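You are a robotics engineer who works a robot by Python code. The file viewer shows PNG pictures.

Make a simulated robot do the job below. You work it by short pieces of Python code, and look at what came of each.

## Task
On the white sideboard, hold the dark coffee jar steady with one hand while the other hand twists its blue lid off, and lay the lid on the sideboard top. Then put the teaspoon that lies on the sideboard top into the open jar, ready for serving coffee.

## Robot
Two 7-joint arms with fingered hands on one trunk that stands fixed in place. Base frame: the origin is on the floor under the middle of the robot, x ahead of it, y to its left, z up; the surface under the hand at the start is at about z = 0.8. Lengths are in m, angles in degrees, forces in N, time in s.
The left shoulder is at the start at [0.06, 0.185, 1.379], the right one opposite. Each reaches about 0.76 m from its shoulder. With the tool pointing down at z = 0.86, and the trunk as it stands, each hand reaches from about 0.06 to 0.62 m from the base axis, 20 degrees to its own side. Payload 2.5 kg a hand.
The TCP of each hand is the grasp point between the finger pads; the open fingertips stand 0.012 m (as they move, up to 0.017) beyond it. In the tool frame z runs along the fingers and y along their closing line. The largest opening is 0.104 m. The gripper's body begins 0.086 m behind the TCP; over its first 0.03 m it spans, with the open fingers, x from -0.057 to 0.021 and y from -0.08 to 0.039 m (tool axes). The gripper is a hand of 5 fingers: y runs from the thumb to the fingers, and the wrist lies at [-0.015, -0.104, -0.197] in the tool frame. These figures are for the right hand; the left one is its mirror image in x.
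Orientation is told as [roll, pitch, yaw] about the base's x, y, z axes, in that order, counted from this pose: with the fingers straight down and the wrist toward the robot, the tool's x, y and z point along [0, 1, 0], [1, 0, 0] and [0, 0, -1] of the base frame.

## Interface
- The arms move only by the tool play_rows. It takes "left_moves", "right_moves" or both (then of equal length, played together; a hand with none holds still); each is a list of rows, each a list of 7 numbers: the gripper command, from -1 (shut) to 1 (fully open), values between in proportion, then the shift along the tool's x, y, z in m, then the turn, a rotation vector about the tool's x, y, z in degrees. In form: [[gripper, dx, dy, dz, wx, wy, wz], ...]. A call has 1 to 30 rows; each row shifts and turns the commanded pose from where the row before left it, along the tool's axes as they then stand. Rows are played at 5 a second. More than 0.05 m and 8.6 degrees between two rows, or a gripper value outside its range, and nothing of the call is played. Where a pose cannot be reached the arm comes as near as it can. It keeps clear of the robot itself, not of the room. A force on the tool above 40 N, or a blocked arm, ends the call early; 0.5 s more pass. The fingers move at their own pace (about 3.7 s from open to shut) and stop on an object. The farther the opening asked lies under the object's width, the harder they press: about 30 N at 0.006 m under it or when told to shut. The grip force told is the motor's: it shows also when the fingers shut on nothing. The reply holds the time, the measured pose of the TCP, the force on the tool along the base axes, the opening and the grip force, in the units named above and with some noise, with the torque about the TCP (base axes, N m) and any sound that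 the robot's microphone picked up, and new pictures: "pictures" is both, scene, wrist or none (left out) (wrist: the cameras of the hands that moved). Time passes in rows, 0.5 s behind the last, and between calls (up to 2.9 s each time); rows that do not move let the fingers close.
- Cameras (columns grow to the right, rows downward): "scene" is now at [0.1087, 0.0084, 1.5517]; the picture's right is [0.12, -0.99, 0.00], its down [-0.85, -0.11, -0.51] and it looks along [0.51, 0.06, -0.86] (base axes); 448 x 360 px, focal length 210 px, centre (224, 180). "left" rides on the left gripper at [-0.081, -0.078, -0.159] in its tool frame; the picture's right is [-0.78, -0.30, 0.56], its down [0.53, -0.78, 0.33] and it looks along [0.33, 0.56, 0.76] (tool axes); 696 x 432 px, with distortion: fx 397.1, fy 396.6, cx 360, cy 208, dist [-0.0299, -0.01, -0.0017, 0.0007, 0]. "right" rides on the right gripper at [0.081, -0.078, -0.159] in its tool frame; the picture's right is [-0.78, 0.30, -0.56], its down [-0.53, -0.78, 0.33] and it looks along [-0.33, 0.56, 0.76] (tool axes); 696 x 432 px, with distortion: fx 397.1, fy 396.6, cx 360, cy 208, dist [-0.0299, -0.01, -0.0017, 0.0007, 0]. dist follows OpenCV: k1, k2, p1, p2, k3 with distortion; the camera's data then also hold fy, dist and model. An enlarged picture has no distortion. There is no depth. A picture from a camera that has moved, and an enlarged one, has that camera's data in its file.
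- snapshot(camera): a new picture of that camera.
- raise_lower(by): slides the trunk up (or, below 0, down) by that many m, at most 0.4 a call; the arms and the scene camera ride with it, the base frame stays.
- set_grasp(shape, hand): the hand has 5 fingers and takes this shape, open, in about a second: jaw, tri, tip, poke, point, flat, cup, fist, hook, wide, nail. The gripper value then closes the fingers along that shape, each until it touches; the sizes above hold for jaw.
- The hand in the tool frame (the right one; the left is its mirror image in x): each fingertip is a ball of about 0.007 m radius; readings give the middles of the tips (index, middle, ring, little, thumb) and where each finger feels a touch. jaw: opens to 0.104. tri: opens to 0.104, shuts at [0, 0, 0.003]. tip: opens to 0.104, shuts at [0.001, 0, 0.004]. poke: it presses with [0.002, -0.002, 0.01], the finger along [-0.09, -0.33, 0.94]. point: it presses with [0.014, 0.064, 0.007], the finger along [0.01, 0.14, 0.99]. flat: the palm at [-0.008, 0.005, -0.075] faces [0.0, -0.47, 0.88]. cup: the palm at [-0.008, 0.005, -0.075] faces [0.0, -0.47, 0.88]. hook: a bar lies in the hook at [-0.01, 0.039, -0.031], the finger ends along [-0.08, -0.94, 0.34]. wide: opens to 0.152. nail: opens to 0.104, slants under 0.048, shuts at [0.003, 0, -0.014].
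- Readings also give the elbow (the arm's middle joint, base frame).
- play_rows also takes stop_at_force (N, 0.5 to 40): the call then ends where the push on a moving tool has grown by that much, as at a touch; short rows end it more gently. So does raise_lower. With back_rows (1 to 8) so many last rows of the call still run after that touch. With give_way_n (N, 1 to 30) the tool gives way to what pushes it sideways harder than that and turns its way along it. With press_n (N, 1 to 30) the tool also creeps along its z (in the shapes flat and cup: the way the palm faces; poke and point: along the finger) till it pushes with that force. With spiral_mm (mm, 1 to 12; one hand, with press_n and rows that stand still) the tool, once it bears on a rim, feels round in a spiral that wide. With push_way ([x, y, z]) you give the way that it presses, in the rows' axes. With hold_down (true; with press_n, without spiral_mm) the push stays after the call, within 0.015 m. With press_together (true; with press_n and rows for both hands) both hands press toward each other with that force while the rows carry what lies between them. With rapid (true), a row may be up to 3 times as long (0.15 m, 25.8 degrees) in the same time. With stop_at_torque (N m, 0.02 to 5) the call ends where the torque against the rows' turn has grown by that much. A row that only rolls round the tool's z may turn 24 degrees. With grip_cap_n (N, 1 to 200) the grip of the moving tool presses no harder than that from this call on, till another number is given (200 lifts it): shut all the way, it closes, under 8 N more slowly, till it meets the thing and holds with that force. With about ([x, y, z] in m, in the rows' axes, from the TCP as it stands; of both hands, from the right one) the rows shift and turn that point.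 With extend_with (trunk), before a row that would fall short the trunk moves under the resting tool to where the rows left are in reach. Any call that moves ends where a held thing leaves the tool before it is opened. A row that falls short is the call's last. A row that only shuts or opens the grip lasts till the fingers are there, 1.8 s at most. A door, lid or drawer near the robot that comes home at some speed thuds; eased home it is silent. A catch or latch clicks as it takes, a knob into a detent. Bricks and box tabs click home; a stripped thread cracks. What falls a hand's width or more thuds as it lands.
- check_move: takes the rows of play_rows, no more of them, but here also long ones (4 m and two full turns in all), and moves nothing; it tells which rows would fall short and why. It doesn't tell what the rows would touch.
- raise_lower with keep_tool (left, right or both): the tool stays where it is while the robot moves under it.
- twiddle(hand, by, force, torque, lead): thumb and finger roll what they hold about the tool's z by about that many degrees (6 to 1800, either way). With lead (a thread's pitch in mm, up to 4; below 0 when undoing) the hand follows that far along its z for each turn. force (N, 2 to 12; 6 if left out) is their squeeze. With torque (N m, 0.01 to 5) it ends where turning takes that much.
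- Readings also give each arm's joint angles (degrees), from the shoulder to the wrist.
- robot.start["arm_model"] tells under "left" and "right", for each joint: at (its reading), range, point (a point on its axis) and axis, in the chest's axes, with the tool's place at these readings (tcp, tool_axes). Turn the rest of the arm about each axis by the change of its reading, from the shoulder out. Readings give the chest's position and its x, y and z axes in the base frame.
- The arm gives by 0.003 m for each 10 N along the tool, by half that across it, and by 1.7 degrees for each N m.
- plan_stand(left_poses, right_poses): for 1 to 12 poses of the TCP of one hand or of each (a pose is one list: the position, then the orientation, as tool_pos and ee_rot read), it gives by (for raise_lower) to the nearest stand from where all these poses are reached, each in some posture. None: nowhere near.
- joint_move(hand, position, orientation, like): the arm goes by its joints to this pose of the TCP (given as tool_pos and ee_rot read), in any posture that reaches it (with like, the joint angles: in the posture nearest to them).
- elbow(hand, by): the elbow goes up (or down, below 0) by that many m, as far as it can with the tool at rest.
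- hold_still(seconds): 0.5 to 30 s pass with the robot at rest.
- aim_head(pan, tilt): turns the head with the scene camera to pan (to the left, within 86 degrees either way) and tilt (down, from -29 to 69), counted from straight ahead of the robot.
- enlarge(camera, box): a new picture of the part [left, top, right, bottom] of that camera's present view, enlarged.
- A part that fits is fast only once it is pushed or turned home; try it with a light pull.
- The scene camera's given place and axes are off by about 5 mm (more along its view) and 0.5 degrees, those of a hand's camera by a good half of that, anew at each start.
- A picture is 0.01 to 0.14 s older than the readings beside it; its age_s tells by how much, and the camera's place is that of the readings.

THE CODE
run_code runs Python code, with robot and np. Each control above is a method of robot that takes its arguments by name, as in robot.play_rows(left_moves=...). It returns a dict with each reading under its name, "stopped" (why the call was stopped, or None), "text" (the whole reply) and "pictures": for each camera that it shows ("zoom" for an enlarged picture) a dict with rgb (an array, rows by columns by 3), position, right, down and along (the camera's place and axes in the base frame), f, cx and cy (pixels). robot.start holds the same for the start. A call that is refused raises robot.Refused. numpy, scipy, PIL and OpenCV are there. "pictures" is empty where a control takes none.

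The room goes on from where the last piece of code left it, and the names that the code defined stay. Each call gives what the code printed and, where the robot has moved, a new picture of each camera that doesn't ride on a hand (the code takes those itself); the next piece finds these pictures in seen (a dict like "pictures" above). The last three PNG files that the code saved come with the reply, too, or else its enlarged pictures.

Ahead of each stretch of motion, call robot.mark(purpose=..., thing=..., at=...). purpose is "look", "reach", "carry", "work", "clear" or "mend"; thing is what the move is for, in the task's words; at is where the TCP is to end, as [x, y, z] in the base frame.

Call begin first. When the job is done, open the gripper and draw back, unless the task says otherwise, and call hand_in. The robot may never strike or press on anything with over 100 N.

Request:
begin()

```text
The code runs in /workdir/runs/start0.
time_s: 0.0
left_tool_pos: [0.4899, 0.2021, 1.2009]
left_ee_rot: [0.1, 0.0, -0.1]
left_force: [-0.7, -1.1, 0.2]
left_wrist_torque: [0.01, -0.04, 0.02]
left_grip_width: 0.1037
left_finger_force: 0.1
left_shape: jaw
left_fingertips: [[-0.0055, 0.0579, 0.0025], [0.0107, 0.0591, 0.0044], [0.0285, 0.0601, -0.0001], [0.0429, 0.0575, -0.0192], [0.0004, -0.0583, 0.0019]]
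left_joint angles: [45.7, 40.2, -26.1, 112.2, 40.3, -98.7, 34.1]
left_elbow: [0.2248, 0.353, 1.243]
right_tool_pos: [0.4327, -0.2552, 1.2632]
right_ee_rot: [0.0, 0.0, 0.0]
right_force: [-0.2, 0.0, 0.2]
right_wrist_torque: [0.02, -0.02, 0.01]
right_grip_width: 0.1039
right_finger_force: 0.0
right_shape: jaw
right_fingertips: [[0.0051, 0.0575, 0.0028], [-0.0119, 0.0589, 0.0041], [-0.0282, 0.0581, 0.0002], [-0.0429, 0.0577, -0.0193], [-0.0001, -0.0585, 0.0022]]
right_joint angles: [-13.4, 124.7, 16.0, 121.7, 89.7, -45.7, 52.2]
right_elbow: [0.1127, -0.4044, 1.5288]
trunk travel left (down, up): [-0.774, 0.166]
chest position: [0.0003, 0.0001, 1.379]
chest axes: [[1.0, -0.0004, 0.0], [0.0004, 1.0, 0.0], [0.0, 0.0, 1.0]]
head pan, tilt: [7.0, 59.3]
at 0 s; pictures: scene
```

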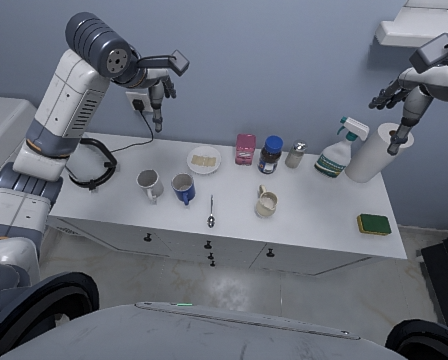

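```python
from PIL import Image
import json
s=robot.start
print(s.keys())
print(json.dumps(s['arm_model'],default=lambda o:np.round(o,4).tolist()))
p=s['pictures']['scene']
print({k:v for k,v in p.items() if k!='rgb'})
def save(p,name,sc=1):
    im=Image.fromarray(np.asarray(p['rgb']).astype(np.uint8))
    if sc!=1: im=im.resize((int(im.width*sc),int(im.height*sc)),Image.LANCZOS)
    im.save(name)
save(p,'s0.png',3)
z1=robot.enlarge(camera='scene',box=[225,120,325,220])
z2=robot.enlarge(camera='scene',box=[165,165,245,245])
for i,z in enumerate([z1,z2]):
    q=z['pictures']['zoom'];save(q,f'z{i}.png');print({k:v for k,v in q.items() if k!='rgb'},q['rgb'].shape)
```

```text
dict_keys(['stopped', 'text', 'time_s', 'left_tool_pos', 'left_ee_rot', 'left_force', 'left_wrist_torque', 'left_grip_width', 'left_finger_force', 'left_shape', 'left_fingertips', 'left_joint angles', 'left_elbow', 'right_tool_pos', 'right_ee_rot', 'right_force', 'right_wrist_torque', 'right_grip_width', 'right_finger_force', 'right_shape', 'right_fingertips', 'right_joint angles', 'right_elbow', 'trunk travel left (down, up)', 'chest position', 'chest axes', 'head pan, tilt', 'pictures', 'arm_model'])
{"left": {"at": [45.68, 40.15, -26.08, 112.21, 40.28, -98.71, 34.13], "range": [[-66.0, 170.0], [-23.0, 147.0], [-147.0, 147.0], [2.0, 144.0], [-164.0, 164.0], [-115.0, 115.0], [-172.0, 172.0]], "point": [[0.06, 0.1262, 0.0], [0.06, 0.185, 0.0], [0.1043, 0.2372, -0.0433], [0.2242, 0.3524, -0.1353], [0.2874, 0.3156, -0.0908], [0.3868, 0.2175, 0.0177], [0.4199, 0.2175, -0.0263]], "axis": [[0.0, -1.0, 0.0], [0.6987, 0.0, 0.7154], [-0.5468, -0.6449, 0.534], [0.1072, -0.6865, -0.7192], [-0.562, 0.5549, -0.6134], [-0.4484, -0.8276, -0.3377], [-0.6019, 0.0002, 0.7985]], "slides": [false, false, false, false, false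, false, false], "tcp": [0.4912, 0.2025, -0.1796], "tool_axes": [[0.0005, 1.0, 0.0001], [1.0, -0.0005, 0.0002], [0.0002, 0.0001, -1.0]]}, "right": {"at": [-13.36, 124.69, 15.98, 121.75, 89.65, -45.74, 52.16], "range": [[-66.0, 170.0], [-23.0, 147.0], [-147.0, 147.0], [2.0, 144.0], [-164.0, 164.0], [-115.0, 115.0], [-172.0, 172.0]], "point": [[0.06, -0.1262, 0.0], [0.06, -0.185, 0.0], [0.0706, -0.2516, 0.0449], [0.1152, -0.4039, 0.1495], [0.192, -0.3691, 0.1345], [0.3282, -0.2691, 0.0827], [0.3613, -0.2691, 0.0388]], "axis": [[0.0, -1.0, 0.0], [-0.9729, 0.0, 0.231], [0.1315, -0.8222, 0.5538], [-0.0852, 0.5472, 0.8327], [0.7707, 0.5659, -0.293], [0.631, -0.6134, 0.4749], [0.6016, 0.0004, -0.7988]], "slides": [false, false, false, false, false, false, false], "tcp": [0.4326, -0.254, -0.1146], "tool_axes": [[-0.0003, 1.0, 0.0003], [1.0, 0.0003, -0.0002], [-0.0002, 0.0003, -1.0]]}}
{'position': array([0.1087, 0.0084, 1.5517]), 'right': array([ 0.1222, -0.9925,  0.    ]), 'down': array([-0.8538, -0.1051, -0.5099]), 'along': array([ 0.5061,  0.0623, -0.8602]), 'f': 209.5, 'cx': 224.0, 'cy': 180.0, 'age_s': 0.02}
{'position': array([0.1087, 0.0084, 1.5517]), 'right': array([ 0.1222, -0.9925,  0.    ]), 'down': array([-0.8538, -0.1051, -0.5099]), 'along': array([ 0.5061,  0.0623, -0.8602]), 'f': 754.3, 'cx': 40.4, 'cy': 216.0, 'age_s': 0.02} (360, 448, 3)
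{'position': array([0.1087, 0.0084, 1.5517]), 'right': array([ 0.1222, -0.9925,  0.    ]), 'down': array([-0.8538, -0.1051, -0.5099]), 'along': array([ 0.5061,  0.0623, -0.8602]), 'f': 942.8, 'cx': 309.5, 'cy': 67.5, 'age_s': 0.02} (360, 448, 3)
at 0 s; pictures: s0.png, z0.png, z1.png
```

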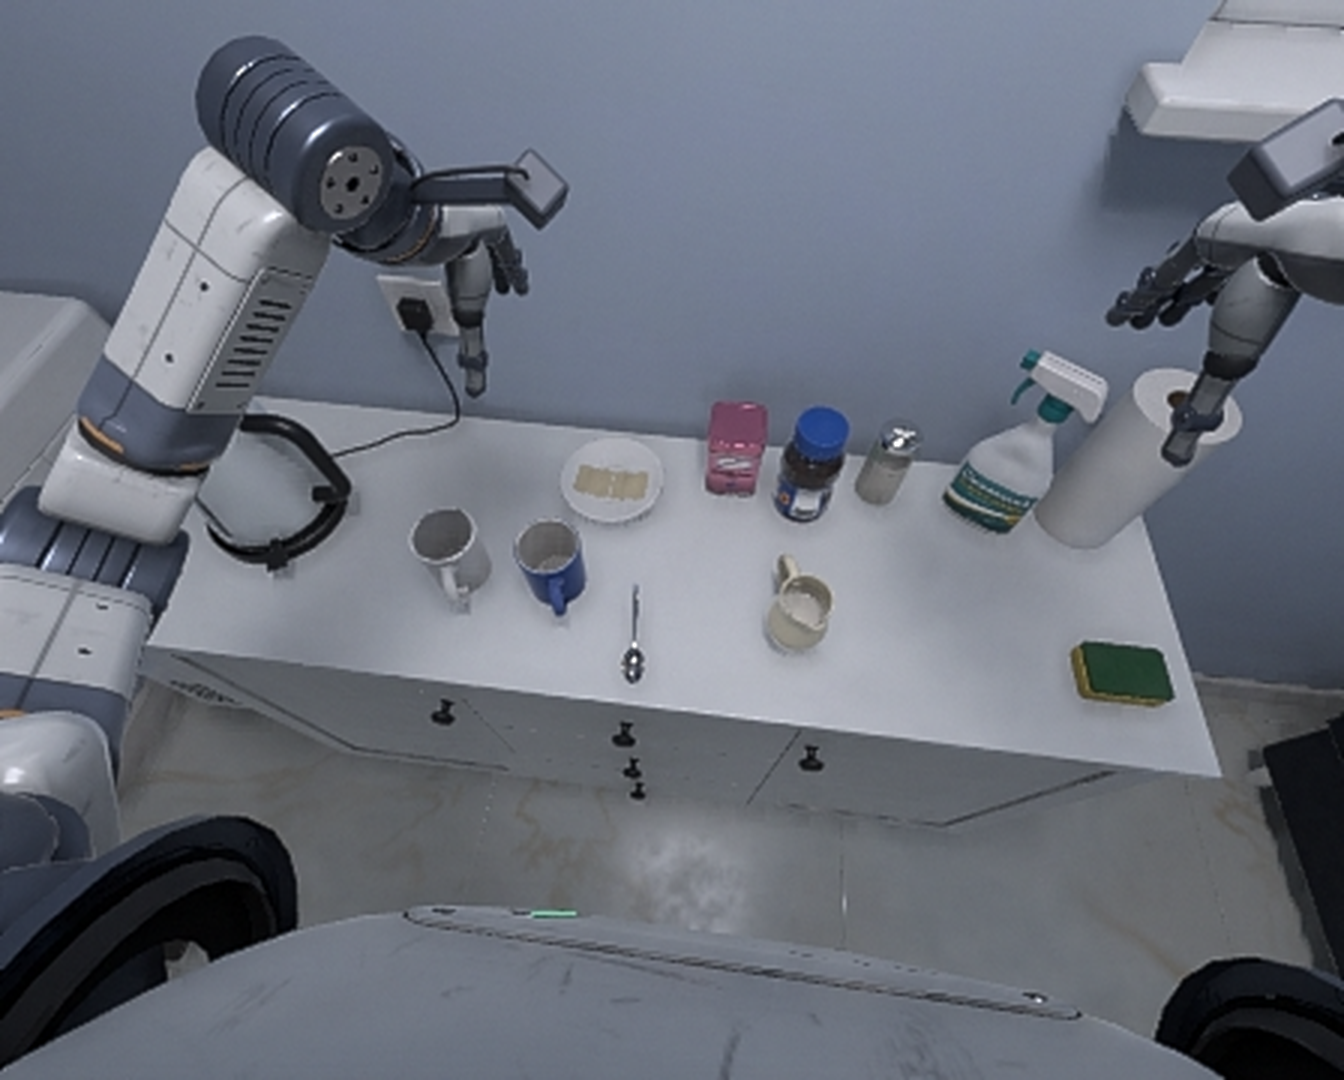

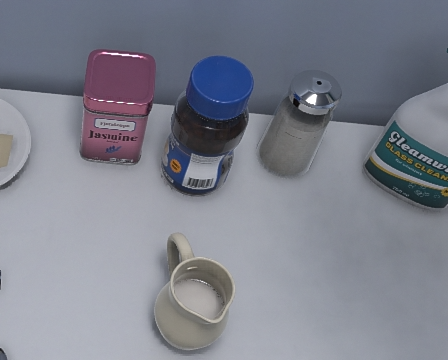

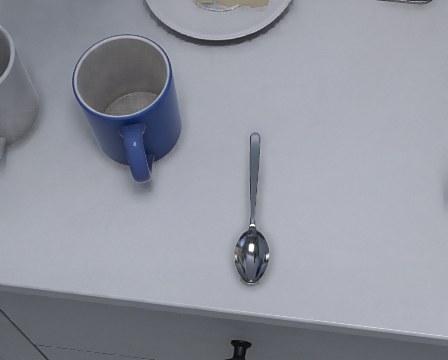

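```python
L0=robot.snapshot(camera='left')['pictures']['left']
R0=robot.snapshot(camera='right')['pictures']['right']
save(L0,'l0.png',2);save(R0,'r0.png',2)
for q in (L0,R0):print({k:v for k,v in q.items() if k!='rgb'})
zj=robot.enlarge(camera='scene',box=[240,128,302,178])['pictures']['zoom'];save(zj,'zj.png',3)
print({k:v for k,v in zj.items() if k!='rgb'})
```

```text
{'position': array([0.4129, 0.1211, 1.3591]), 'right': array([-0.2967, -0.7753, -0.5575]), 'down': array([-0.7759,  0.536 , -0.3325]), 'along': array([ 0.5567,  0.3339, -0.7607]), 'f': 397.1, 'cx': 360.0, 'cy': 208.0, 'fy': 396.6, 'dist': array([-0.0299, -0.01  , -0.0017,  0.0007,  0.    ]), 'model': 'radial', 'age_s': 0.022}
{'position': array([ 0.3546, -0.173 ,  1.424 ]), 'right': array([ 0.2958, -0.7768,  0.556 ]), 'down': array([-0.7775, -0.534 , -0.3324]), 'along': array([ 0.5551, -0.334 , -0.7619]), 'f': 397.1, 'cx': 360.0, 'cy': 208.0, 'fy': 396.6, 'dist': array([-0.0299, -0.01  , -0.0017,  0.0007,  0.    ]), 'model': 'radial', 'age_s': 0.024}
{'position': array([0.1087, 0.0084, 1.5517]), 'right': array([ 0.1222, -0.9925,  0.    ]), 'down': array([-0.8538, -0.1051, -0.5099]), 'along': array([ 0.5061,  0.0623, -0.8602]), 'f': 1508.5, 'cx': -114.4, 'cy': 374.4, 'age_s': 0.02}
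at 0 s; pictures: l0.png, r0.png, zj.png
```

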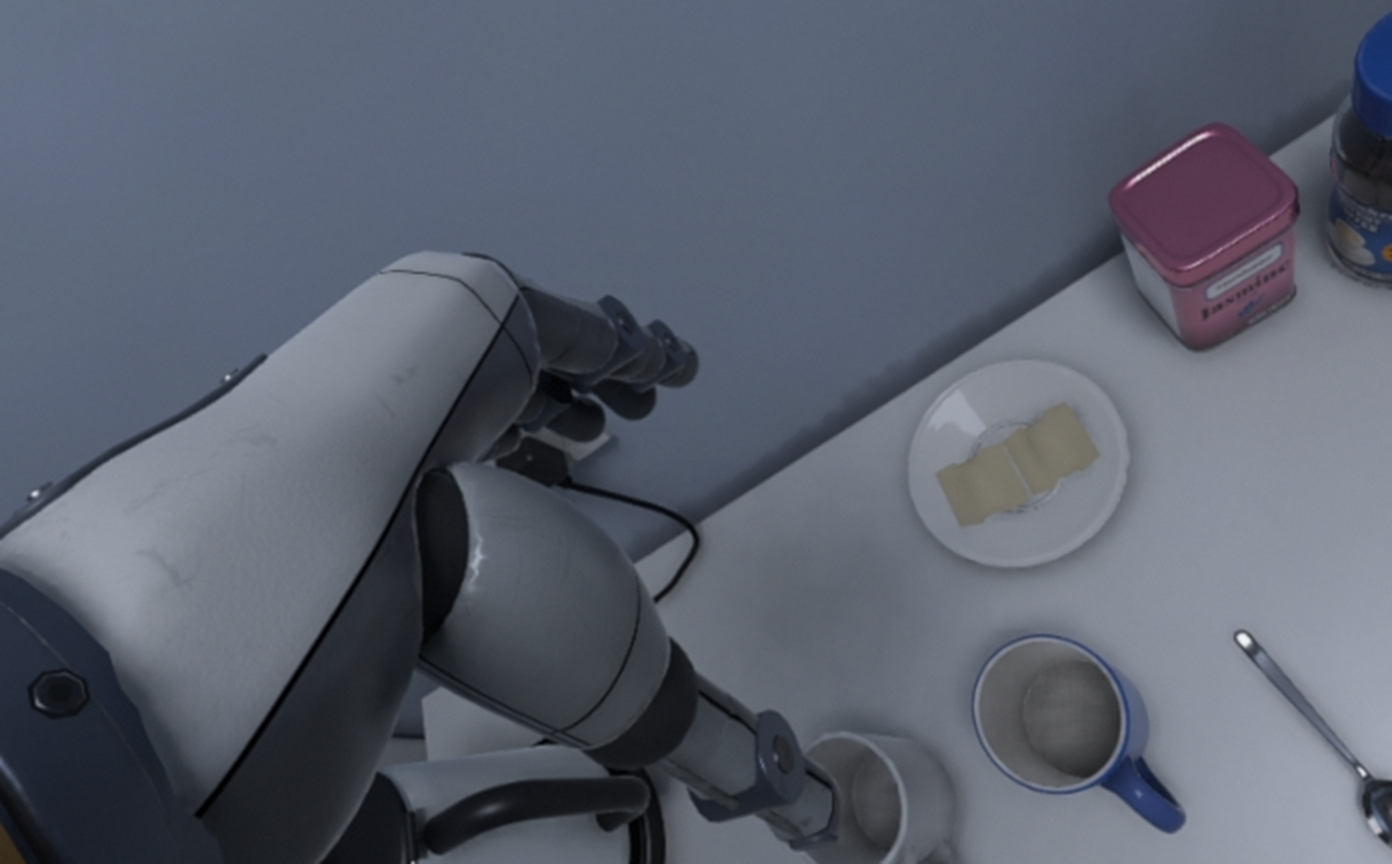

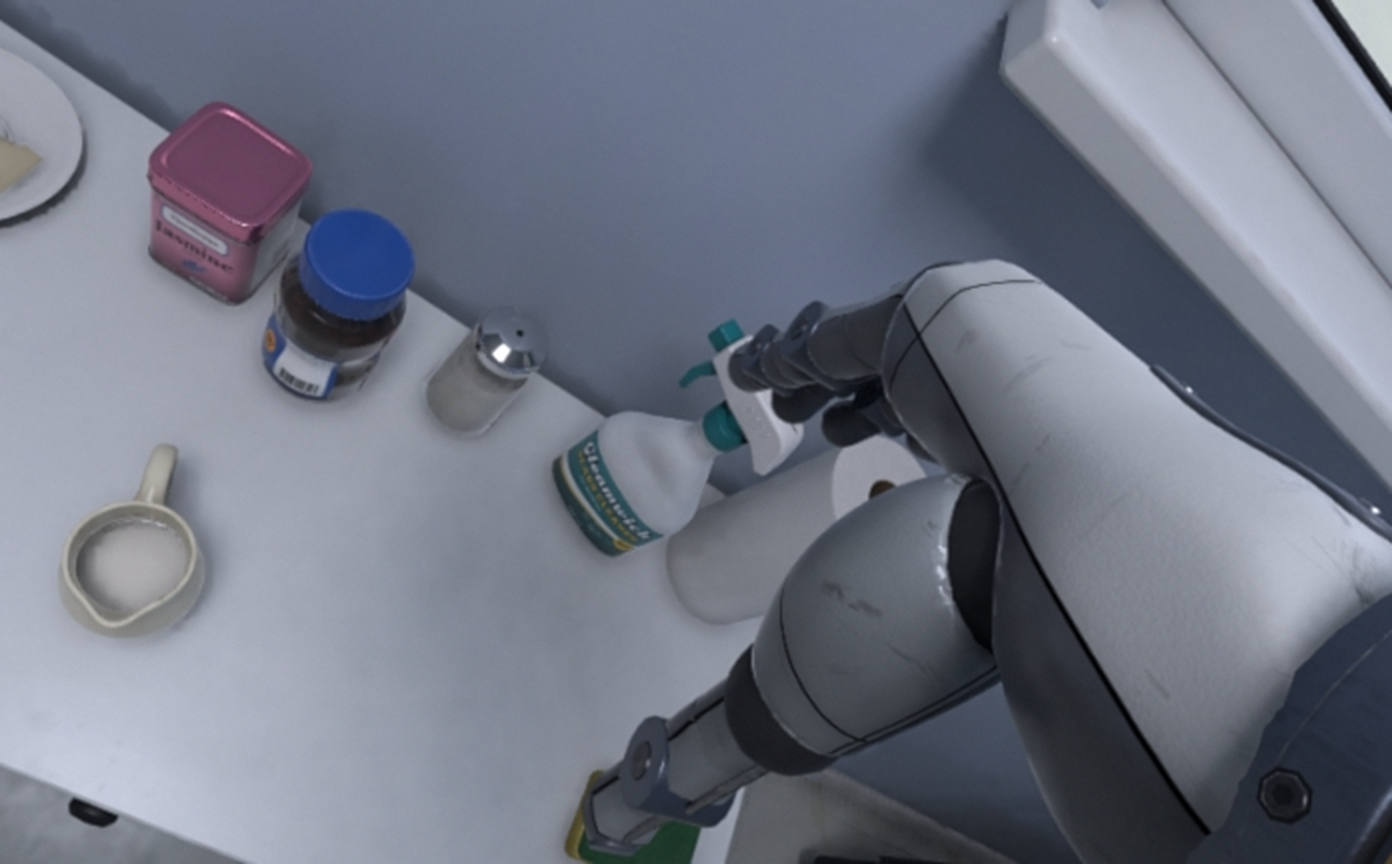

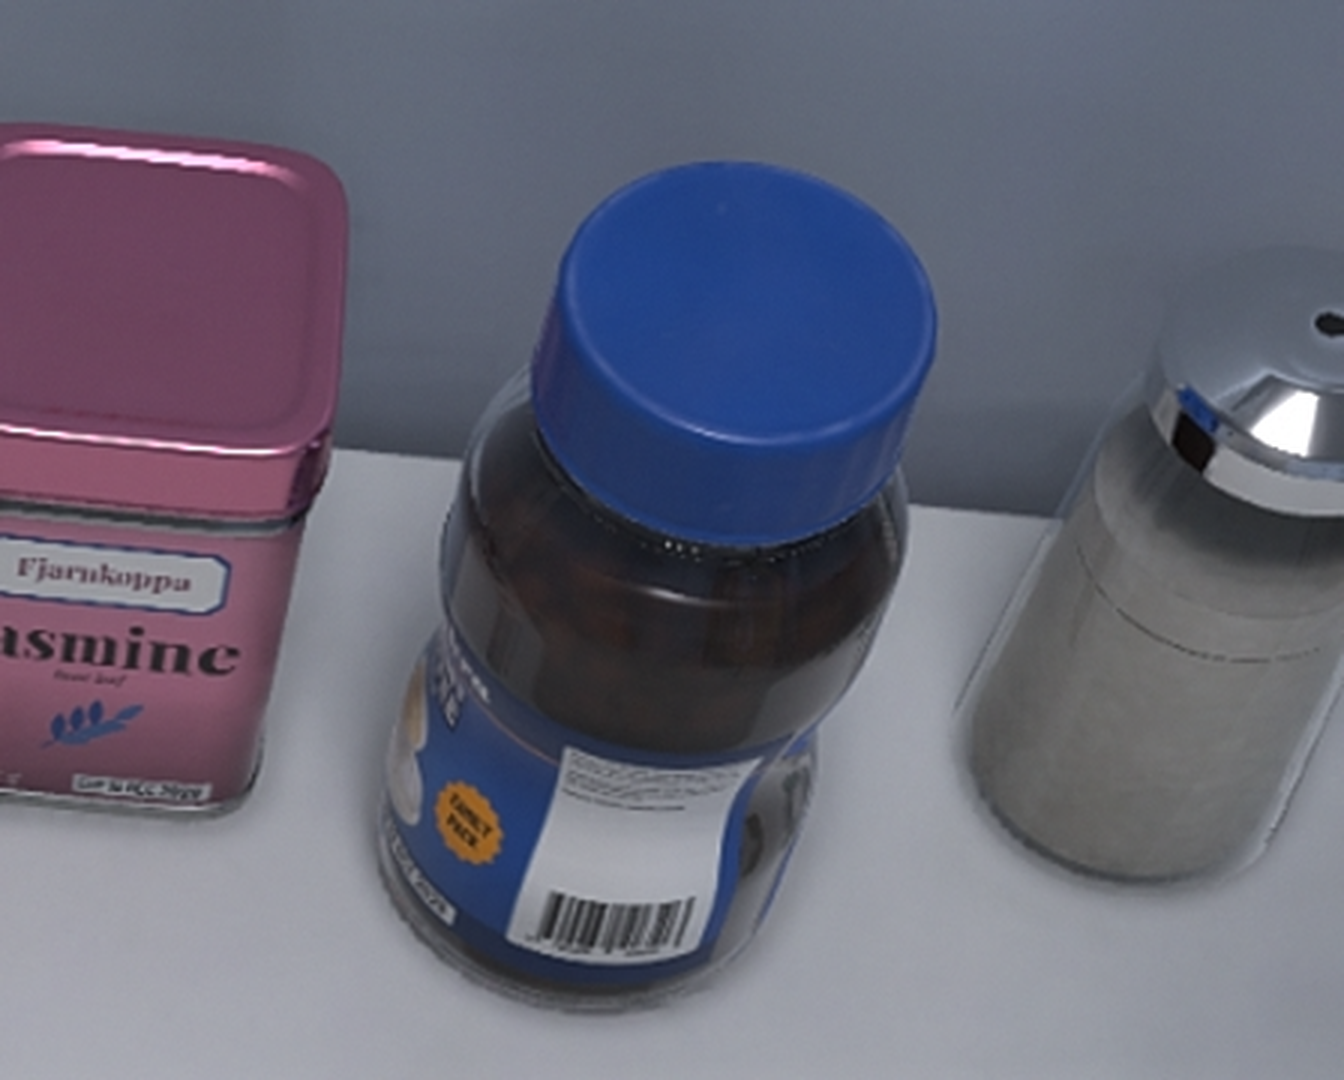

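```python
import cv2
def ray(p,u,v):
    fy=p.get('fy',p['f'])
    if p.get('dist') is not None:
        K=np.array([[p['f'],0,p['cx']],[0,fy,p['cy']],[0,0,1]])
        x,y=cv2.undistortPoints(np.array([[[u,v]]],float),K,np.array(p['dist'],float))[0,0]
    else: x,y=(u-p['cx'])/p['f'],(v-p['cy'])/fy
    d=np.array(p['along'])+x*np.array(p['right'])+y*np.array(p['down'])
    return np.array(p['position']),d/np.linalg.norm(d)
def onz(p,u,v,z):
    o,d=ray(p,u,v);return o+d*(z-o[2])/d[2]
def tri(*obs):
    A=np.zeros((3,3));b=np.zeros(3);rs=[ray(*o) for o in obs]
    for o,d in rs:
        M=np.eye(3)-np.outer(d,d);A+=M;b+=M@o
    X=np.linalg.solve(A,b)
    return X,[round(float(np.linalg.norm(np.cross(X-o,d))),4) for o,d in rs]
def proj(p,X):
    X=np.atleast_2d(X)-np.array(p['position'])
    z=X@np.array(p['along']);x=X@np.array(p['right'])/z;y=X@np.array(p['down'])/z
    if p.get('dist') is not None:
        k1,k2,p1,p2,k3=p['dist'];r2=x*x+y*y;k=1+k1*r2+k2*r2**2+k3*r2**3
        x,y=x*k+2*p1*x*y+p2*(r2+2*x*x),y*k+p1*(r2+2*y*y)+2*p2*x*y
    return np.stack([p['f']*x+p['cx'],p.get('fy',p['f'])*y+p['cy']],1)
np.set_printoptions(precision=4,suppress=True)
zr=robot.enlarge(camera='right',box=[70,90,270,214])['pictures']['zoom'];save(zr,'zr.png',2)
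zl=robot.enlarge(camera='left',box=[520,300,696,432])['pictures']['zoom'];save(zl,'zl.png',2)
zs=robot.enlarge(camera='scene',box=[185,188,237,232])['pictures']['zoom'];save(zs,'zs.png',3)
print(zr['rgb'].shape,zl['rgb'].shape)
print('lid',tri((zj,748/3,302/3),(R0,360/2,254/2)))
print('spoon tip',tri((z2['pictures']['zoom'],255,133),(L0,1237/2,632/2)))
print('shaker',tri((zj,1331/3,323/3),(R0,520/2,333/2)))
```

```text
(434, 696, 3) (434, 696, 3)
lid (array([ 0.6309, -0.1108,  0.9716]), [0.0004, 0.0004])
spoon tip (array([0.4803, 0.1052, 0.7933]), [0.0018, 0.0018])
shaker (array([ 0.6684, -0.2192,  0.9386]), [0.0006, 0.0006])
at 0 s; pictures: zr.png, zl.png, zs.png
```

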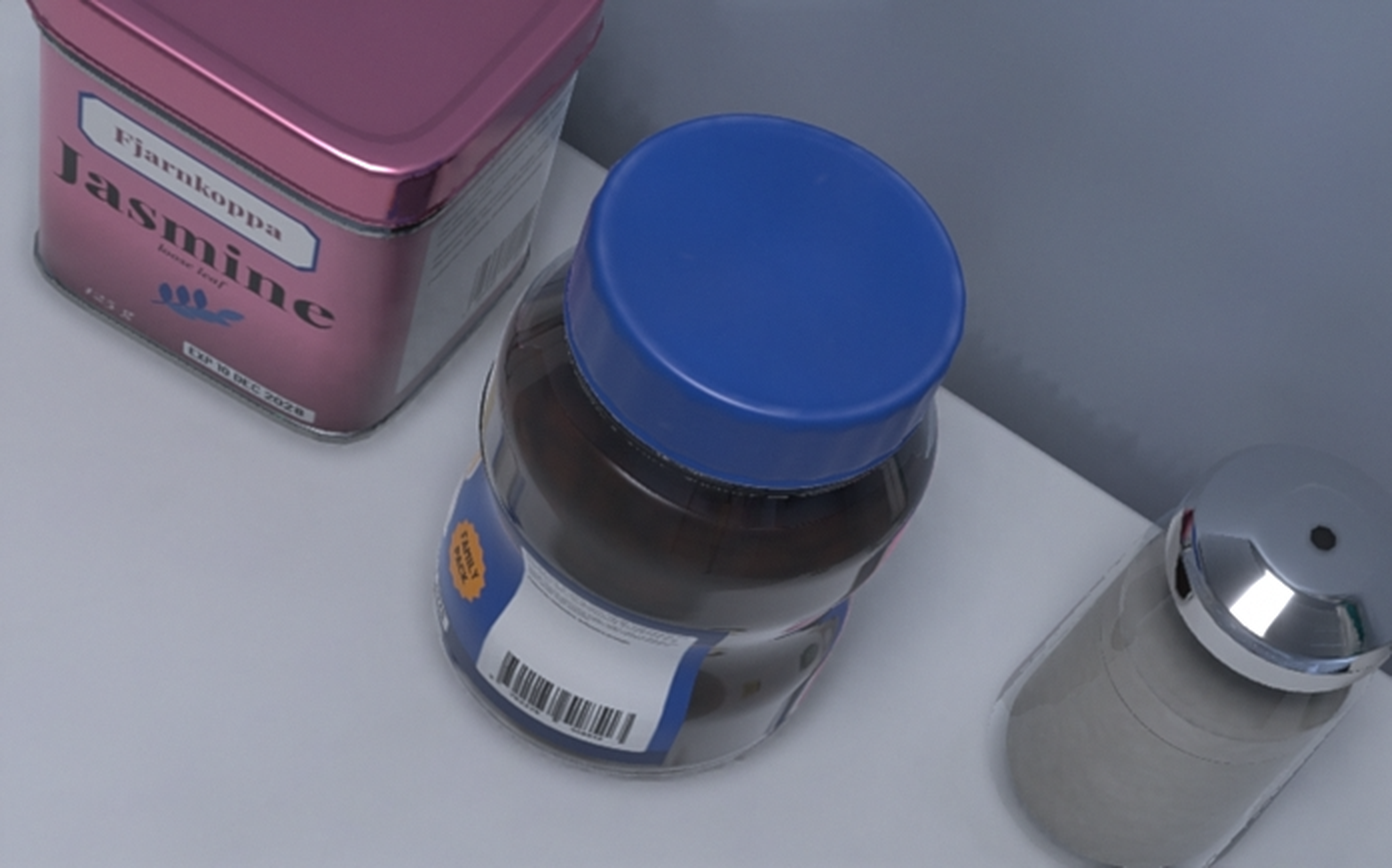

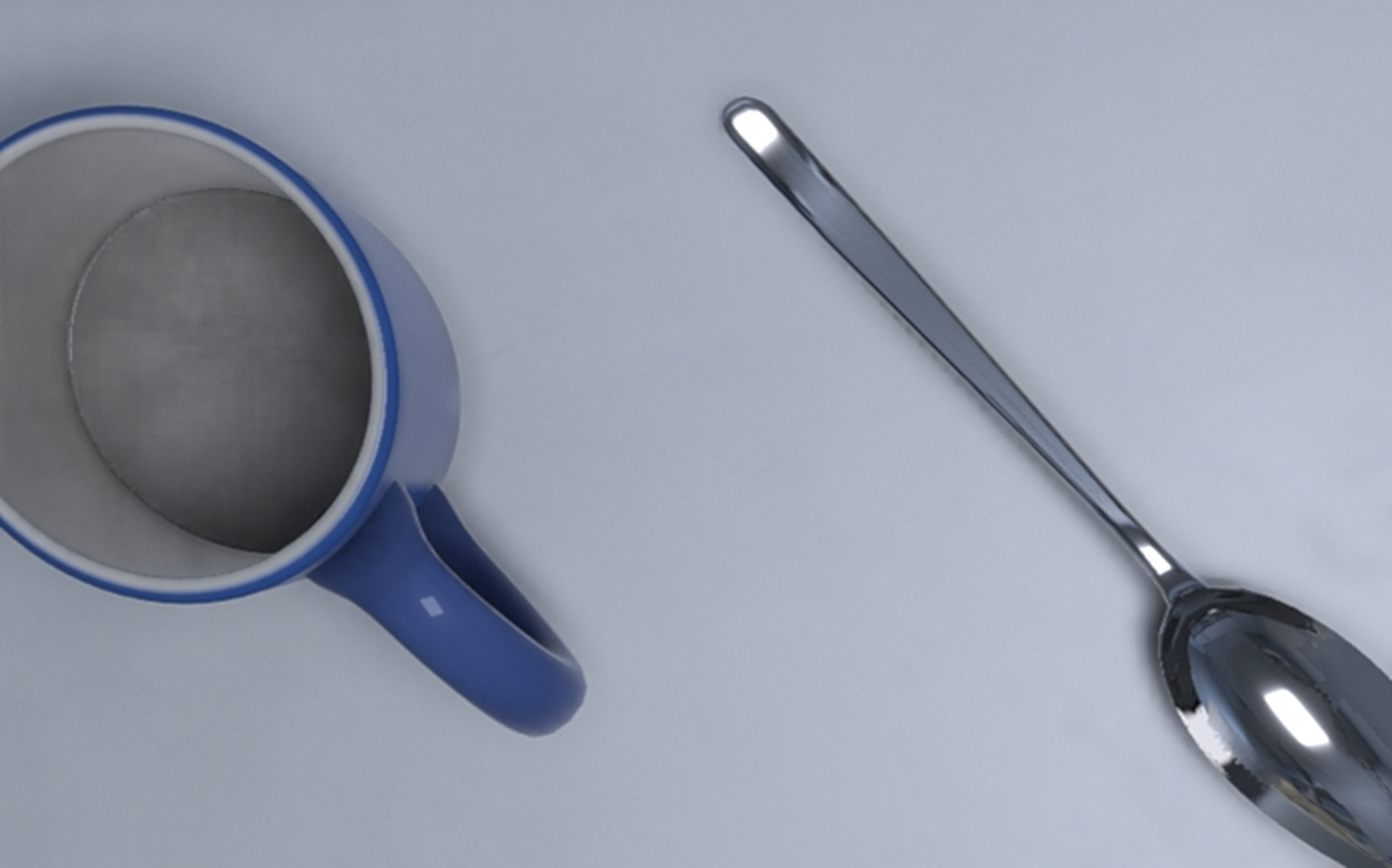

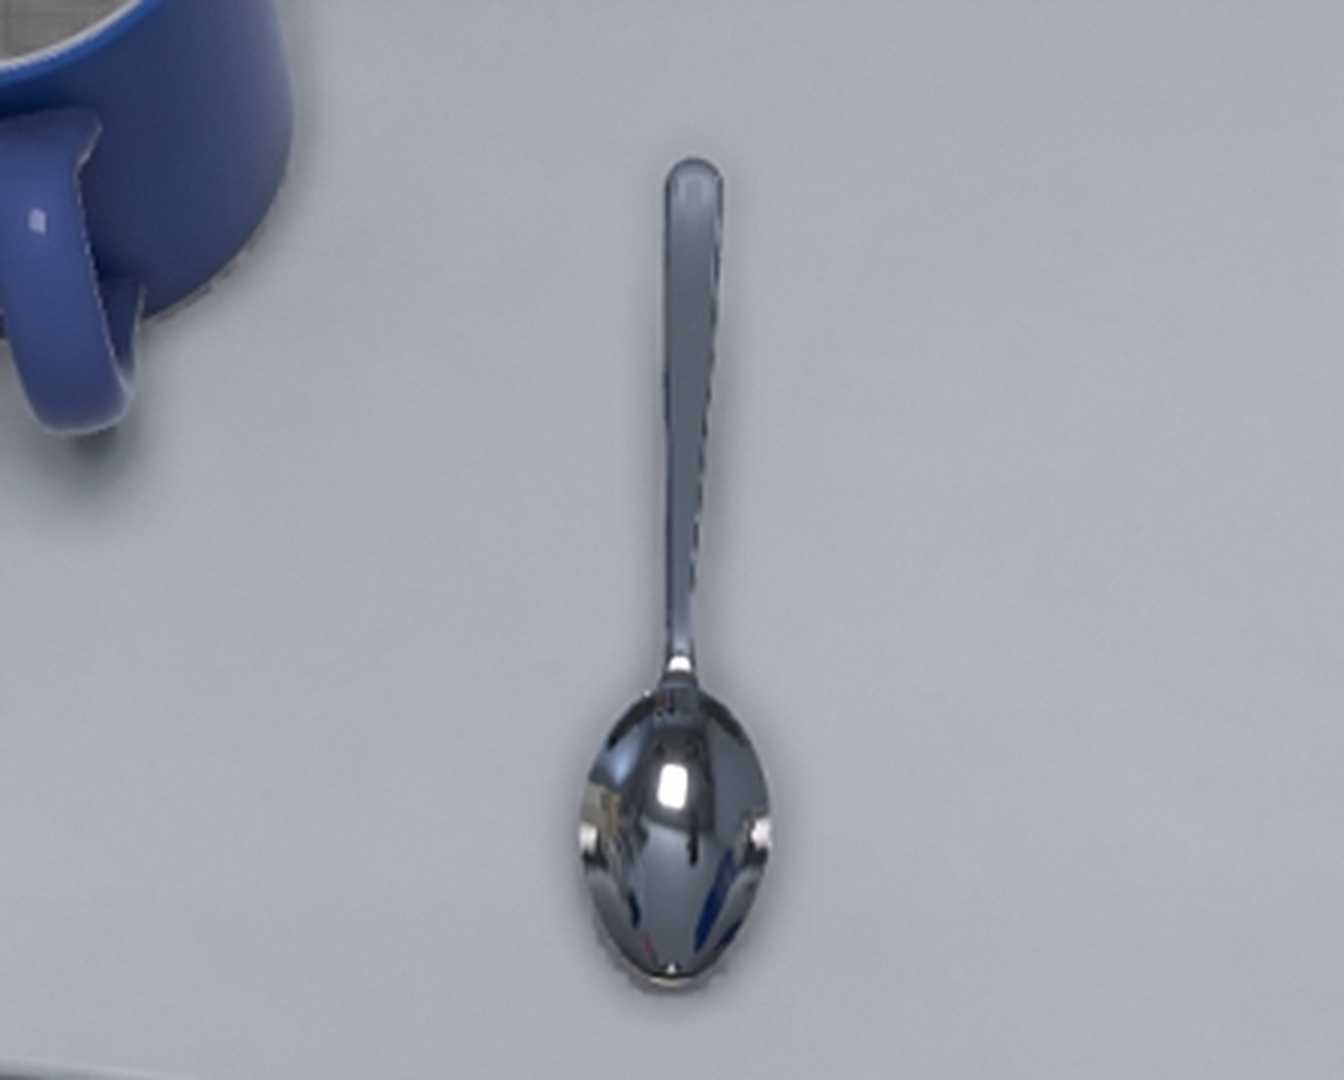

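```python
S0=p;Z1=z1['pictures']['zoom'];Z2=z2['pictures']['zoom']
print('lid',tri((zj,748/3,302/3),(zr,775/2,268/2)))
print('spoon tip',tri((zs,693/3,158/3),(zl,731/2,101/2)))
print('spoon neck',tri((zs,678/3,688/3),(zl,1183/2,595/2)))
print('orange',tri((zj,470/3,822/3),(zr,467/2,560/2)))
print('barcode br',tri((zj,683/3,946/3),(zr,627/2,742/2)))
print('leaf',tri((zj,90/3,722/3),(zr,195/2,305/2),(L0,1252/2,306/2)))
print('leaf LR',tri((zr,195/2,305/2),(L0,1252/2,306/2)))
print('tin corner bottom R', tri((zj,240/3,808/3),(zr,345/2,441/2),(L0,1295/2,296/2)))
print('tin corner top R', tri((zj,315/3,445/3),(zr,408/2,175/2),(L0,1297/2,198/2)))
print('tin top L', tri((Z1,86,95),(R0,150/2,160/2),(L0,1178/2,272/2)))
print('tin top backL', tri((Z1,91,52),(R0,215/2,103/2),(L0,1112/2,198/2)))
print('tin top backR', tri((Z1,152,56),(R0,311/2,168/2),(L0,1220/2,125/2)))
print('jug spout',tri((Z1,216,322),(R0,110/2,627/2)))
print('jug centre',tri((Z1,202,287),(R0,131/2,558/2)))
print('jug handle',tri((Z1,176,235),(R0,165/2,449/2)))
print('blue mug',tri((Z2,122,77),(L0,1050/2,713/2)))
for z in (0.79,0.80):
  print(z)
  print(' back edge',onz(zr,1000/2,425/2,z),onz(zj,400/3,455/3,z),onz(L0,900/2,393/2,z),onz(R0,50/2,55/2,z))
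  print(' front edge',onz(S0,700/3,712/3,z),onz(S0,1220/3,775/3,z),onz(R0,100/2,803/2,z))
  print(' jar base front',onz(zj,590/3,1012/3,z),onz(zr,600/2,770/2,z))
  print(' spoon',onz(zs,693/3,158/3,z),onz(zs,670/3,988/3,z+.008))
  print(' jug base',onz(Z1,190,350,z),onz(Z1,155,315,z+.03),onz(Z1,228,320,z+.03))
  print(' plate',onz(S0,612/3,480/3,z+.015),onz(S0,663/3,484/3,z+.015))
  print(' white mug',onz(S0,443/3,535/3,z+.095))
  print(' shaker base',onz(zj,1110/3,885/3,z),onz(zj,955/3,740/3,z))
  print(' spray',onz(S0,945/3,495/3,z),onz(S0,1005/3,532/3,z))
print([onz(zr,u/2,v/2,.97) for u,v in [(585,250),(965,290),(745,114),(810,425)]])
```

```text
lid (array([ 0.63  , -0.1105,  0.9726]), [0.0004, 0.0004])
spoon tip (array([0.4813, 0.1053, 0.7925]), [0.0016, 0.0016])
spoon neck (array([0.386 , 0.0928, 0.8028]), [0.0019, 0.0019])
orange (array([ 0.6065, -0.084 ,  0.8492]), [0.0005, 0.0005])
barcode br (array([ 0.5978, -0.1277,  0.8283]), [0.0009, 0.0009])
leaf (array([ 0.6373, -0.0105,  0.826 ]), [0.0019, 0.0018, 0.0018])
leaf LR (array([ 0.6375, -0.0095,  0.8256]), [0.0015, 0.0015])
tin corner bottom R (array([ 0.6423, -0.042 ,  0.7939]), [0.0031, 0.0018, 0.002])
tin corner top R (array([ 0.6432, -0.0433,  0.9085]), [0.0027, 0.0014, 0.0016])
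tin top L (array([0.6416, 0.0257, 0.9128]), [0.0018, 0.001, 0.0013])
tin top backL (array([0.7055, 0.0257, 0.9126]), [0.0015, 0.0017, 0.0017])
tin top backR (array([ 0.7073, -0.0431,  0.9113]), [0.002, 0.0023, 0.0015])
jug spout (array([ 0.3978, -0.1194,  0.9021]), [0.0002, 0.0002])
jug centre (array([ 0.4332, -0.1066,  0.8997]), [0.0001, 0.0001])
jug handle (array([ 0.4979, -0.0824,  0.8816]), [0.0005, 0.0005])
blue mug (array([0.4711, 0.2083, 0.8884]), [0.0017, 0.0017])
0.79
 back edge [ 0.7393 -0.149   0.79  ] [ 0.7416 -0.0743  0.79  ] [0.7448 0.2135 0.79  ] [0.7384 0.1752 0.79  ]
 front edge [0.3204 0.0003 0.79  ] [ 0.3214 -0.6022  0.79  ] [ 0.3173 -0.1613  0.79  ]
 jar base front [ 0.605  -0.1172  0.79  ] [ 0.6052 -0.1232  0.79  ]
 spoon [0.4832 0.1042 0.79  ] [0.3414 0.0856 0.798 ]
 jug base [ 0.4121 -0.1143  0.79  ] [ 0.4343 -0.0723  0.82  ] [ 0.438  -0.1481  0.82  ]
 plate [0.6386 0.1621 0.805 ] [0.6406 0.0871 0.805 ]
 white mug [0.4734 0.3392 0.885 ]
 shaker base [ 0.6482 -0.2209  0.79  ] [ 0.6806 -0.1907  0.79  ]
 spray [ 0.6823 -0.3257  0.79  ] [ 0.6277 -0.404   0.79  ]
0.8
 back edge [ 0.7332 -0.1493  0.8   ] [ 0.7333 -0.0732  0.8   ] [0.739  0.2119 0.8   ] [0.7324 0.1697 0.8   ]
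 front edge [0.3176 0.0004 0.8   ] [ 0.3186 -0.5942  0.8   ] [ 0.3179 -0.1615  0.8   ]
 jar base front [ 0.5985 -0.1156  0.8   ] [ 0.6012 -0.124   0.8   ]
 spoon [0.4782 0.1029 0.8   ] [0.3383 0.0845 0.808 ]
 jug base [ 0.4081 -0.1127  0.8   ] [ 0.4299 -0.0712  0.83  ] [ 0.4335 -0.146   0.83  ]
 plate [0.6315 0.1601 0.815 ] [0.6335 0.086  0.815 ]
 white mug [0.468  0.3342 0.895 ]
 shaker base [ 0.6411 -0.2179  0.8   ] [ 0.6731 -0.188   0.8   ]
 spray [ 0.6748 -0.3213  0.8   ] [ 0.6209 -0.3986  0.8   ]
[array([ 0.6143, -0.0852,  0.97  ]), array([ 0.6506, -0.1371,  0.97  ]), array([ 0.6561, -0.0898,  0.97  ]), array([ 0.6087, -0.1304,  0.97  ])]
at 0 s; pictures: none, as the robot has not moved
```

```python
from PIL import ImageDraw
def circ(c,r,z,n=72):
    a=np.linspace(0,2*np.pi,n+1);return np.stack([c[0]+r*np.cos(a),c[1]+r*np.sin(a),np.full(n+1,z)],1)
def overlay(p,curves,name,sc=2,pts=()):
    im=Image.fromarray(np.asarray(p['rgb']).astype(np.uint8));im=im.resize((im.width*sc,im.height*sc),Image.LANCZOS)
    d=ImageDraw.Draw(im);cols=['red','yellow','lime','cyan','magenta','orange','white']
    for i,c in enumerate(curves):
        uv=proj(p,c)*sc;d.line([tuple(x) for x in uv],fill=cols[i%7],width=1)
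    for i,x in enumerate(pts):
        u,v=proj(p,x)[0]*sc;d.ellipse([u-3,v-3,u+3,v+3],outline=cols[i%7])
    im.save(name)
J=np.array([0.6335,-0.1108])
prof=[(0.0315,0.967),(0.032,0.943),(0.039,0.915),(0.039,0.89),(0.034,0.86),(0.039,0.825),(0.037,0.80)]
overlay(zj,[circ(J,r,z) for r,z in prof],'a.png',3)
overlay(zr,[circ(J,r,z) for r,z in prof],'b.png',2)
zl2=robot.enlarge(camera='left',box=[456,0,696,150])['pictures']['zoom']
overlay(zl2,[circ(J,r,z) for r,z in prof],'c.png',2)
```

```text
at 0 s; pictures: a.png, b.png, c.png
```

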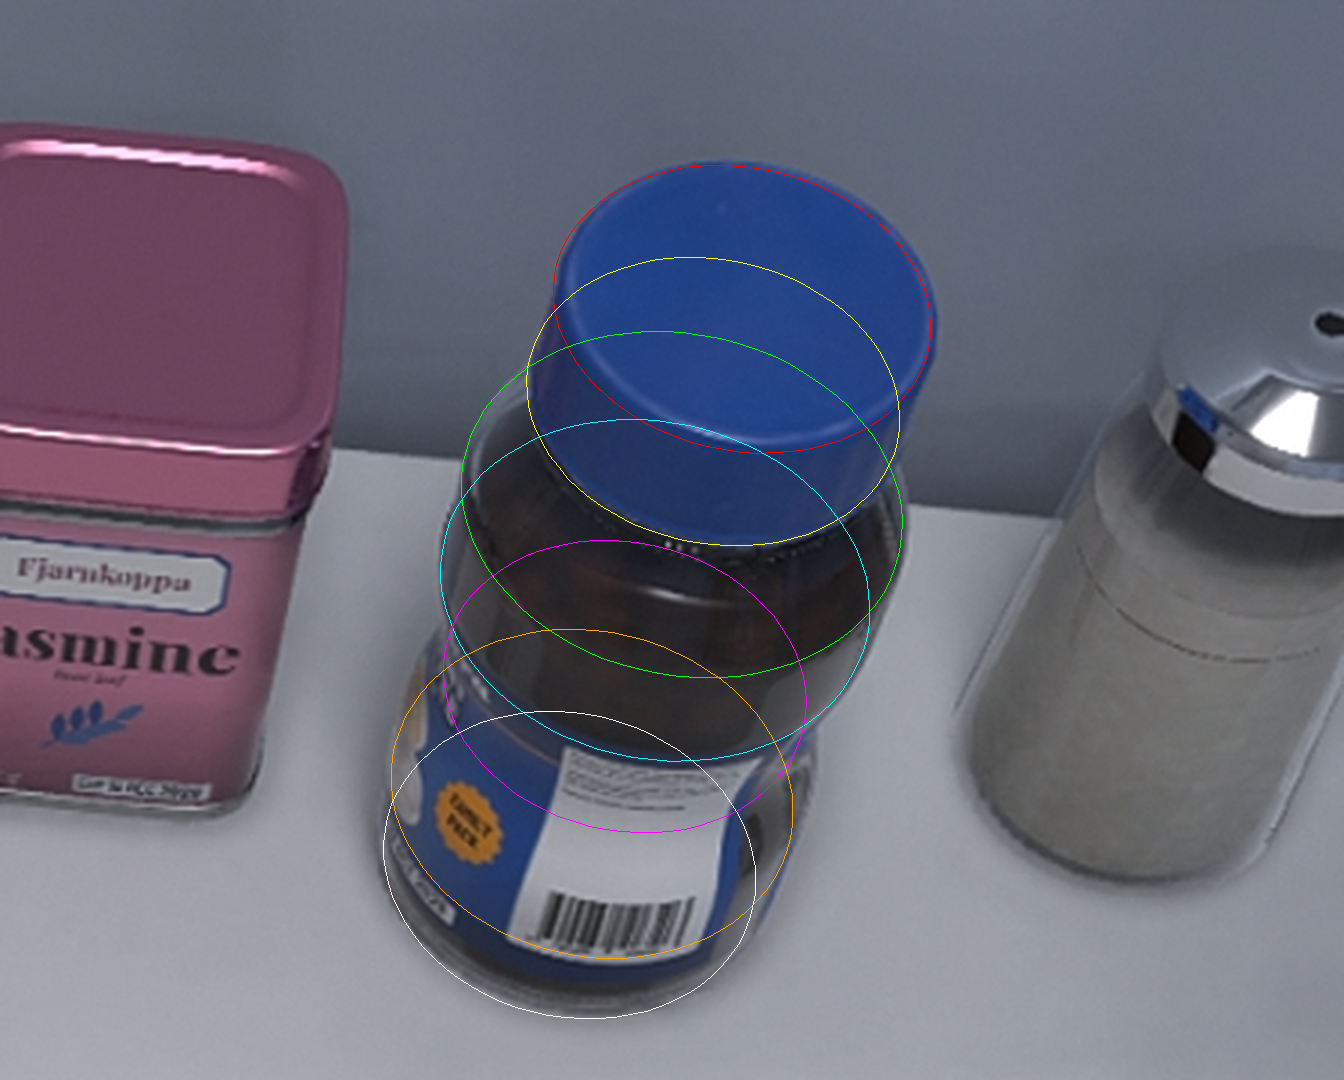

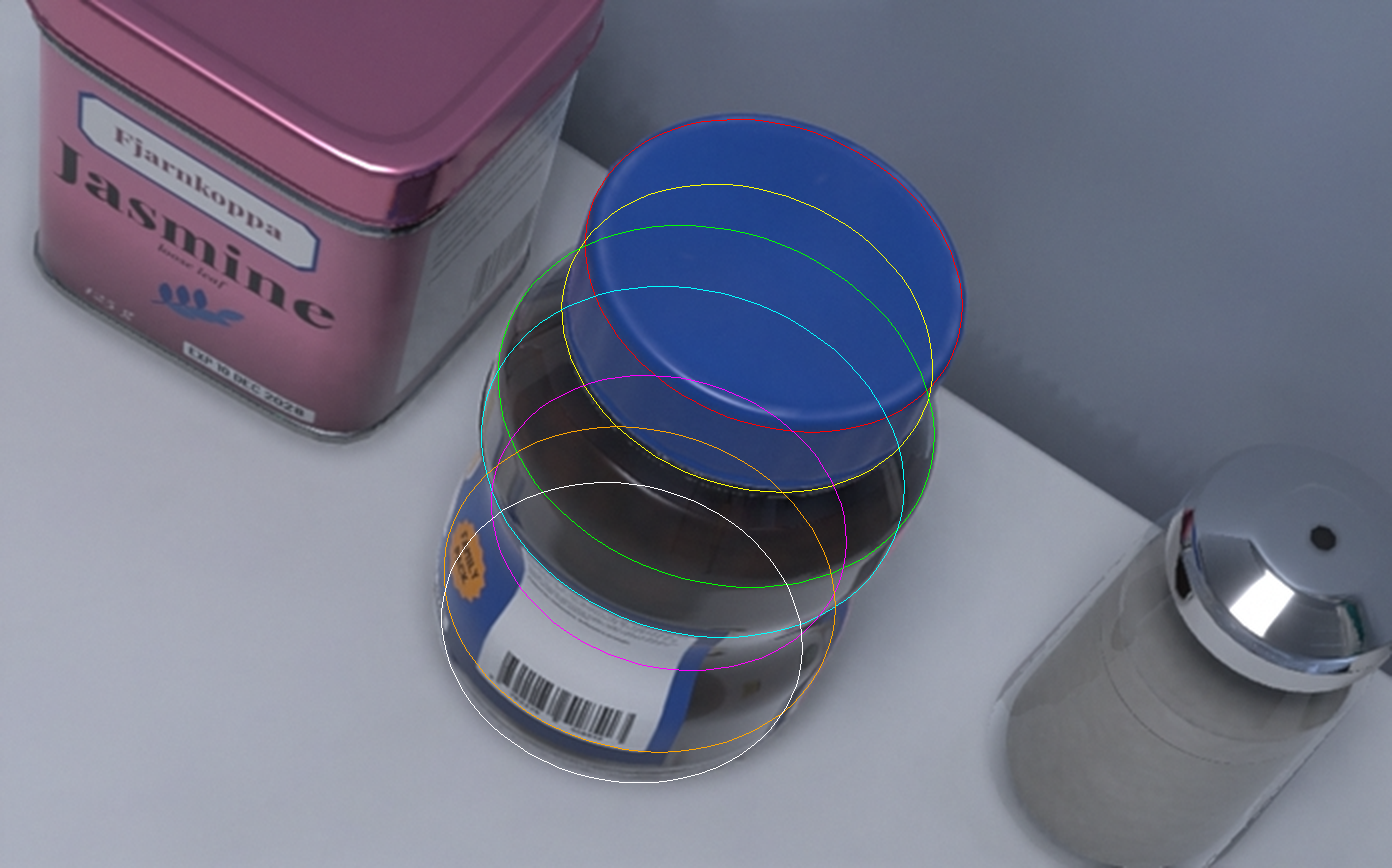

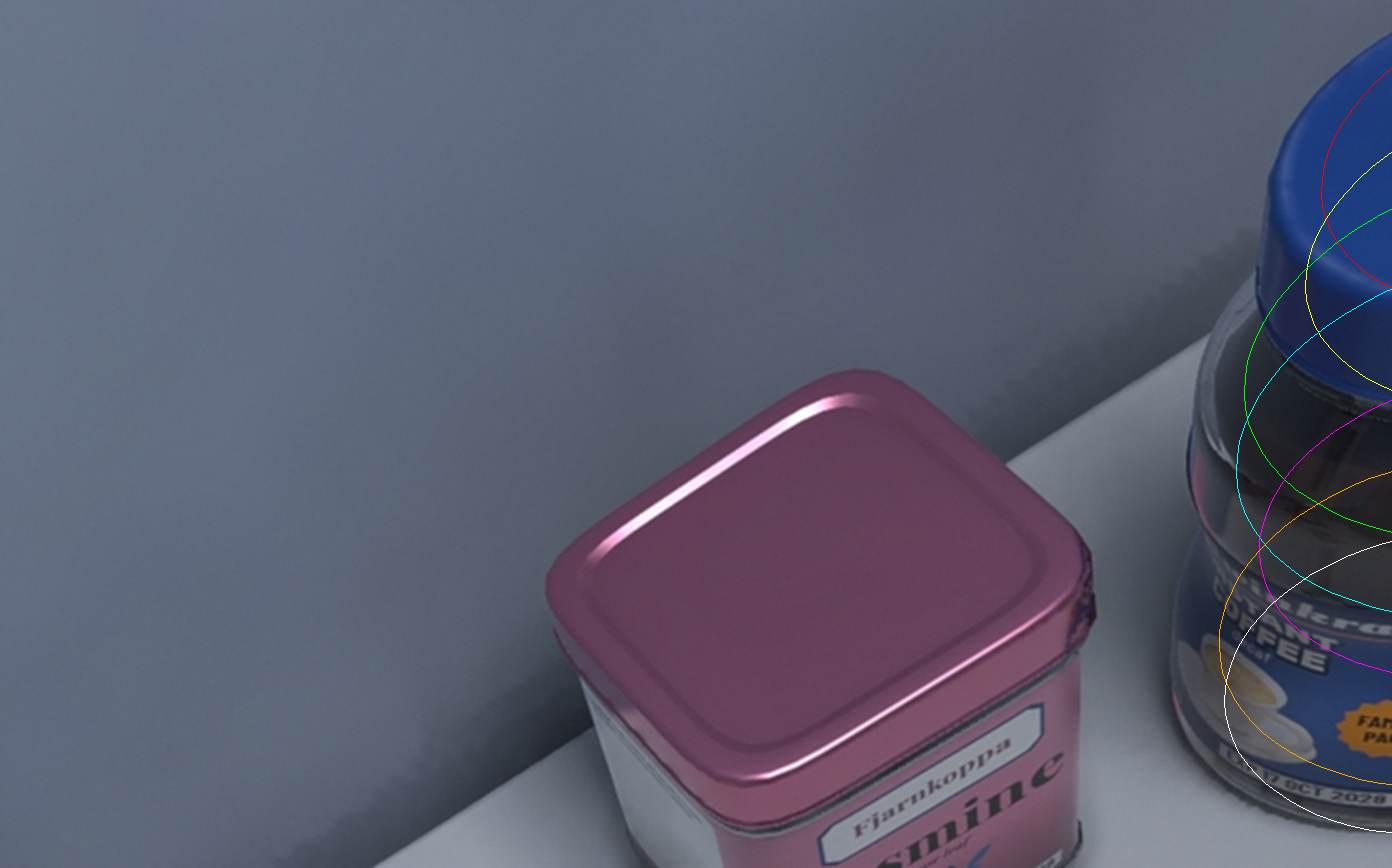

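```python
J=np.array([0.642,-0.1115])
prof=[(0.032,0.957),(0.0325,0.933),(0.040,0.905),(0.040,0.88),(0.035,0.855),(0.040,0.825),(0.038,0.793)]
overlay(zj,[circ(J,r,z) for r,z in prof],'a.png',2)
overlay(zr,[circ(J,r,z) for r,z in prof],'b.png',2)
overlay(zl2,[circ(J,r,z) for r,z in prof],'c.png',2)
from scipy.spatial.transform import Rotation as Rot, Slerp
from scipy.optimize import least_squares
RD=np.array([[0,1,0],[1,0,0],[0,0,-1.]]).T
def R_of(rpy): return Rot.from_euler('xyz',rpy,degrees=True).as_matrix()@RD
def rpy_of(R): return Rot.from_matrix(R@RD.T).as_euler('xyz',degrees=True)
AM=s['arm_model']
def fk(h,q,cz=1.379):
    m=AM[h];R=np.eye(3);t=np.zeros(3);P=[]
    for i in range(7):
        pt=np.array(m['point'][i]);ax=np.array(m['axis'][i]);ax=ax/np.linalg.norm(ax)
        P.append(R@pt+t)
        Ri=Rot.from_rotvec(ax*np.radians(q[i]-m['at'][i])).as_matrix()
        t=R@(pt-Ri@pt)+t;R=R@Ri
    off=np.array([0,0,cz])
    return R@np.array(m['tcp'])+t+off,R@np.array(m['tool_axes']).T,np.array(P)+off
def ik(h,pos,R,cz,q0,w=0.0002,elb=None):
    rg=np.array(AM[h]['range'])
    def f(q):
        p_,R_,P=fk(h,q,cz)
        e=[p_-pos,0.2*Rot.from_matrix(R_@R.T).as_rotvec(),w*np.radians(q-q0)*10]
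        return np.concatenate(e)
    r=least_squares(f,np.clip(q0,rg[:,0]+1.1,rg[:,1]-1.1),bounds=(rg[:,0]+1,rg[:,1]-1))
    return r.x,np.linalg.norm(r.fun[:6])
for h in('left','right'):print(fk(h,s[h+'_joint angles']))
print(R_of([10,20,30]))
```

```text
(array([0.4912, 0.2028, 1.1994]), array([[ 0.0006,  1.    ,  0.0002],
       [ 1.    , -0.0006,  0.0009],
       [ 0.0009,  0.0002, -1.    ]]), array([[0.06  , 0.1262, 1.379 ],
       [0.06  , 0.185 , 1.379 ],
       [0.1043, 0.2373, 1.3357],
       [0.2241, 0.3526, 1.2439],
       [0.2874, 0.3158, 1.2883],
       [0.3868, 0.2177, 1.3967],
       [0.4199, 0.2177, 1.3527]]))
(array([ 0.4328, -0.2539,  1.2644]), array([[ 0.0007,  1.    , -0.0002],
       [ 1.    , -0.0007,  0.0018],
       [ 0.0018, -0.0002, -1.    ]]), array([[ 0.06  , -0.1262,  1.379 ],
       [ 0.06  , -0.185 ,  1.379 ],
       [ 0.0706, -0.2516,  1.4239],
       [ 0.1153, -0.4039,  1.5285],
       [ 0.1921, -0.3691,  1.5135],
       [ 0.3284, -0.2692,  1.4617],
       [ 0.3615, -0.2691,  1.4178]]))
[[-0.441   0.8138 -0.3785]
 [ 0.8826  0.4698 -0.018 ]
 [ 0.1632 -0.342  -0.9254]]
at 0 s; pictures: a.png, b.png, c.png
```

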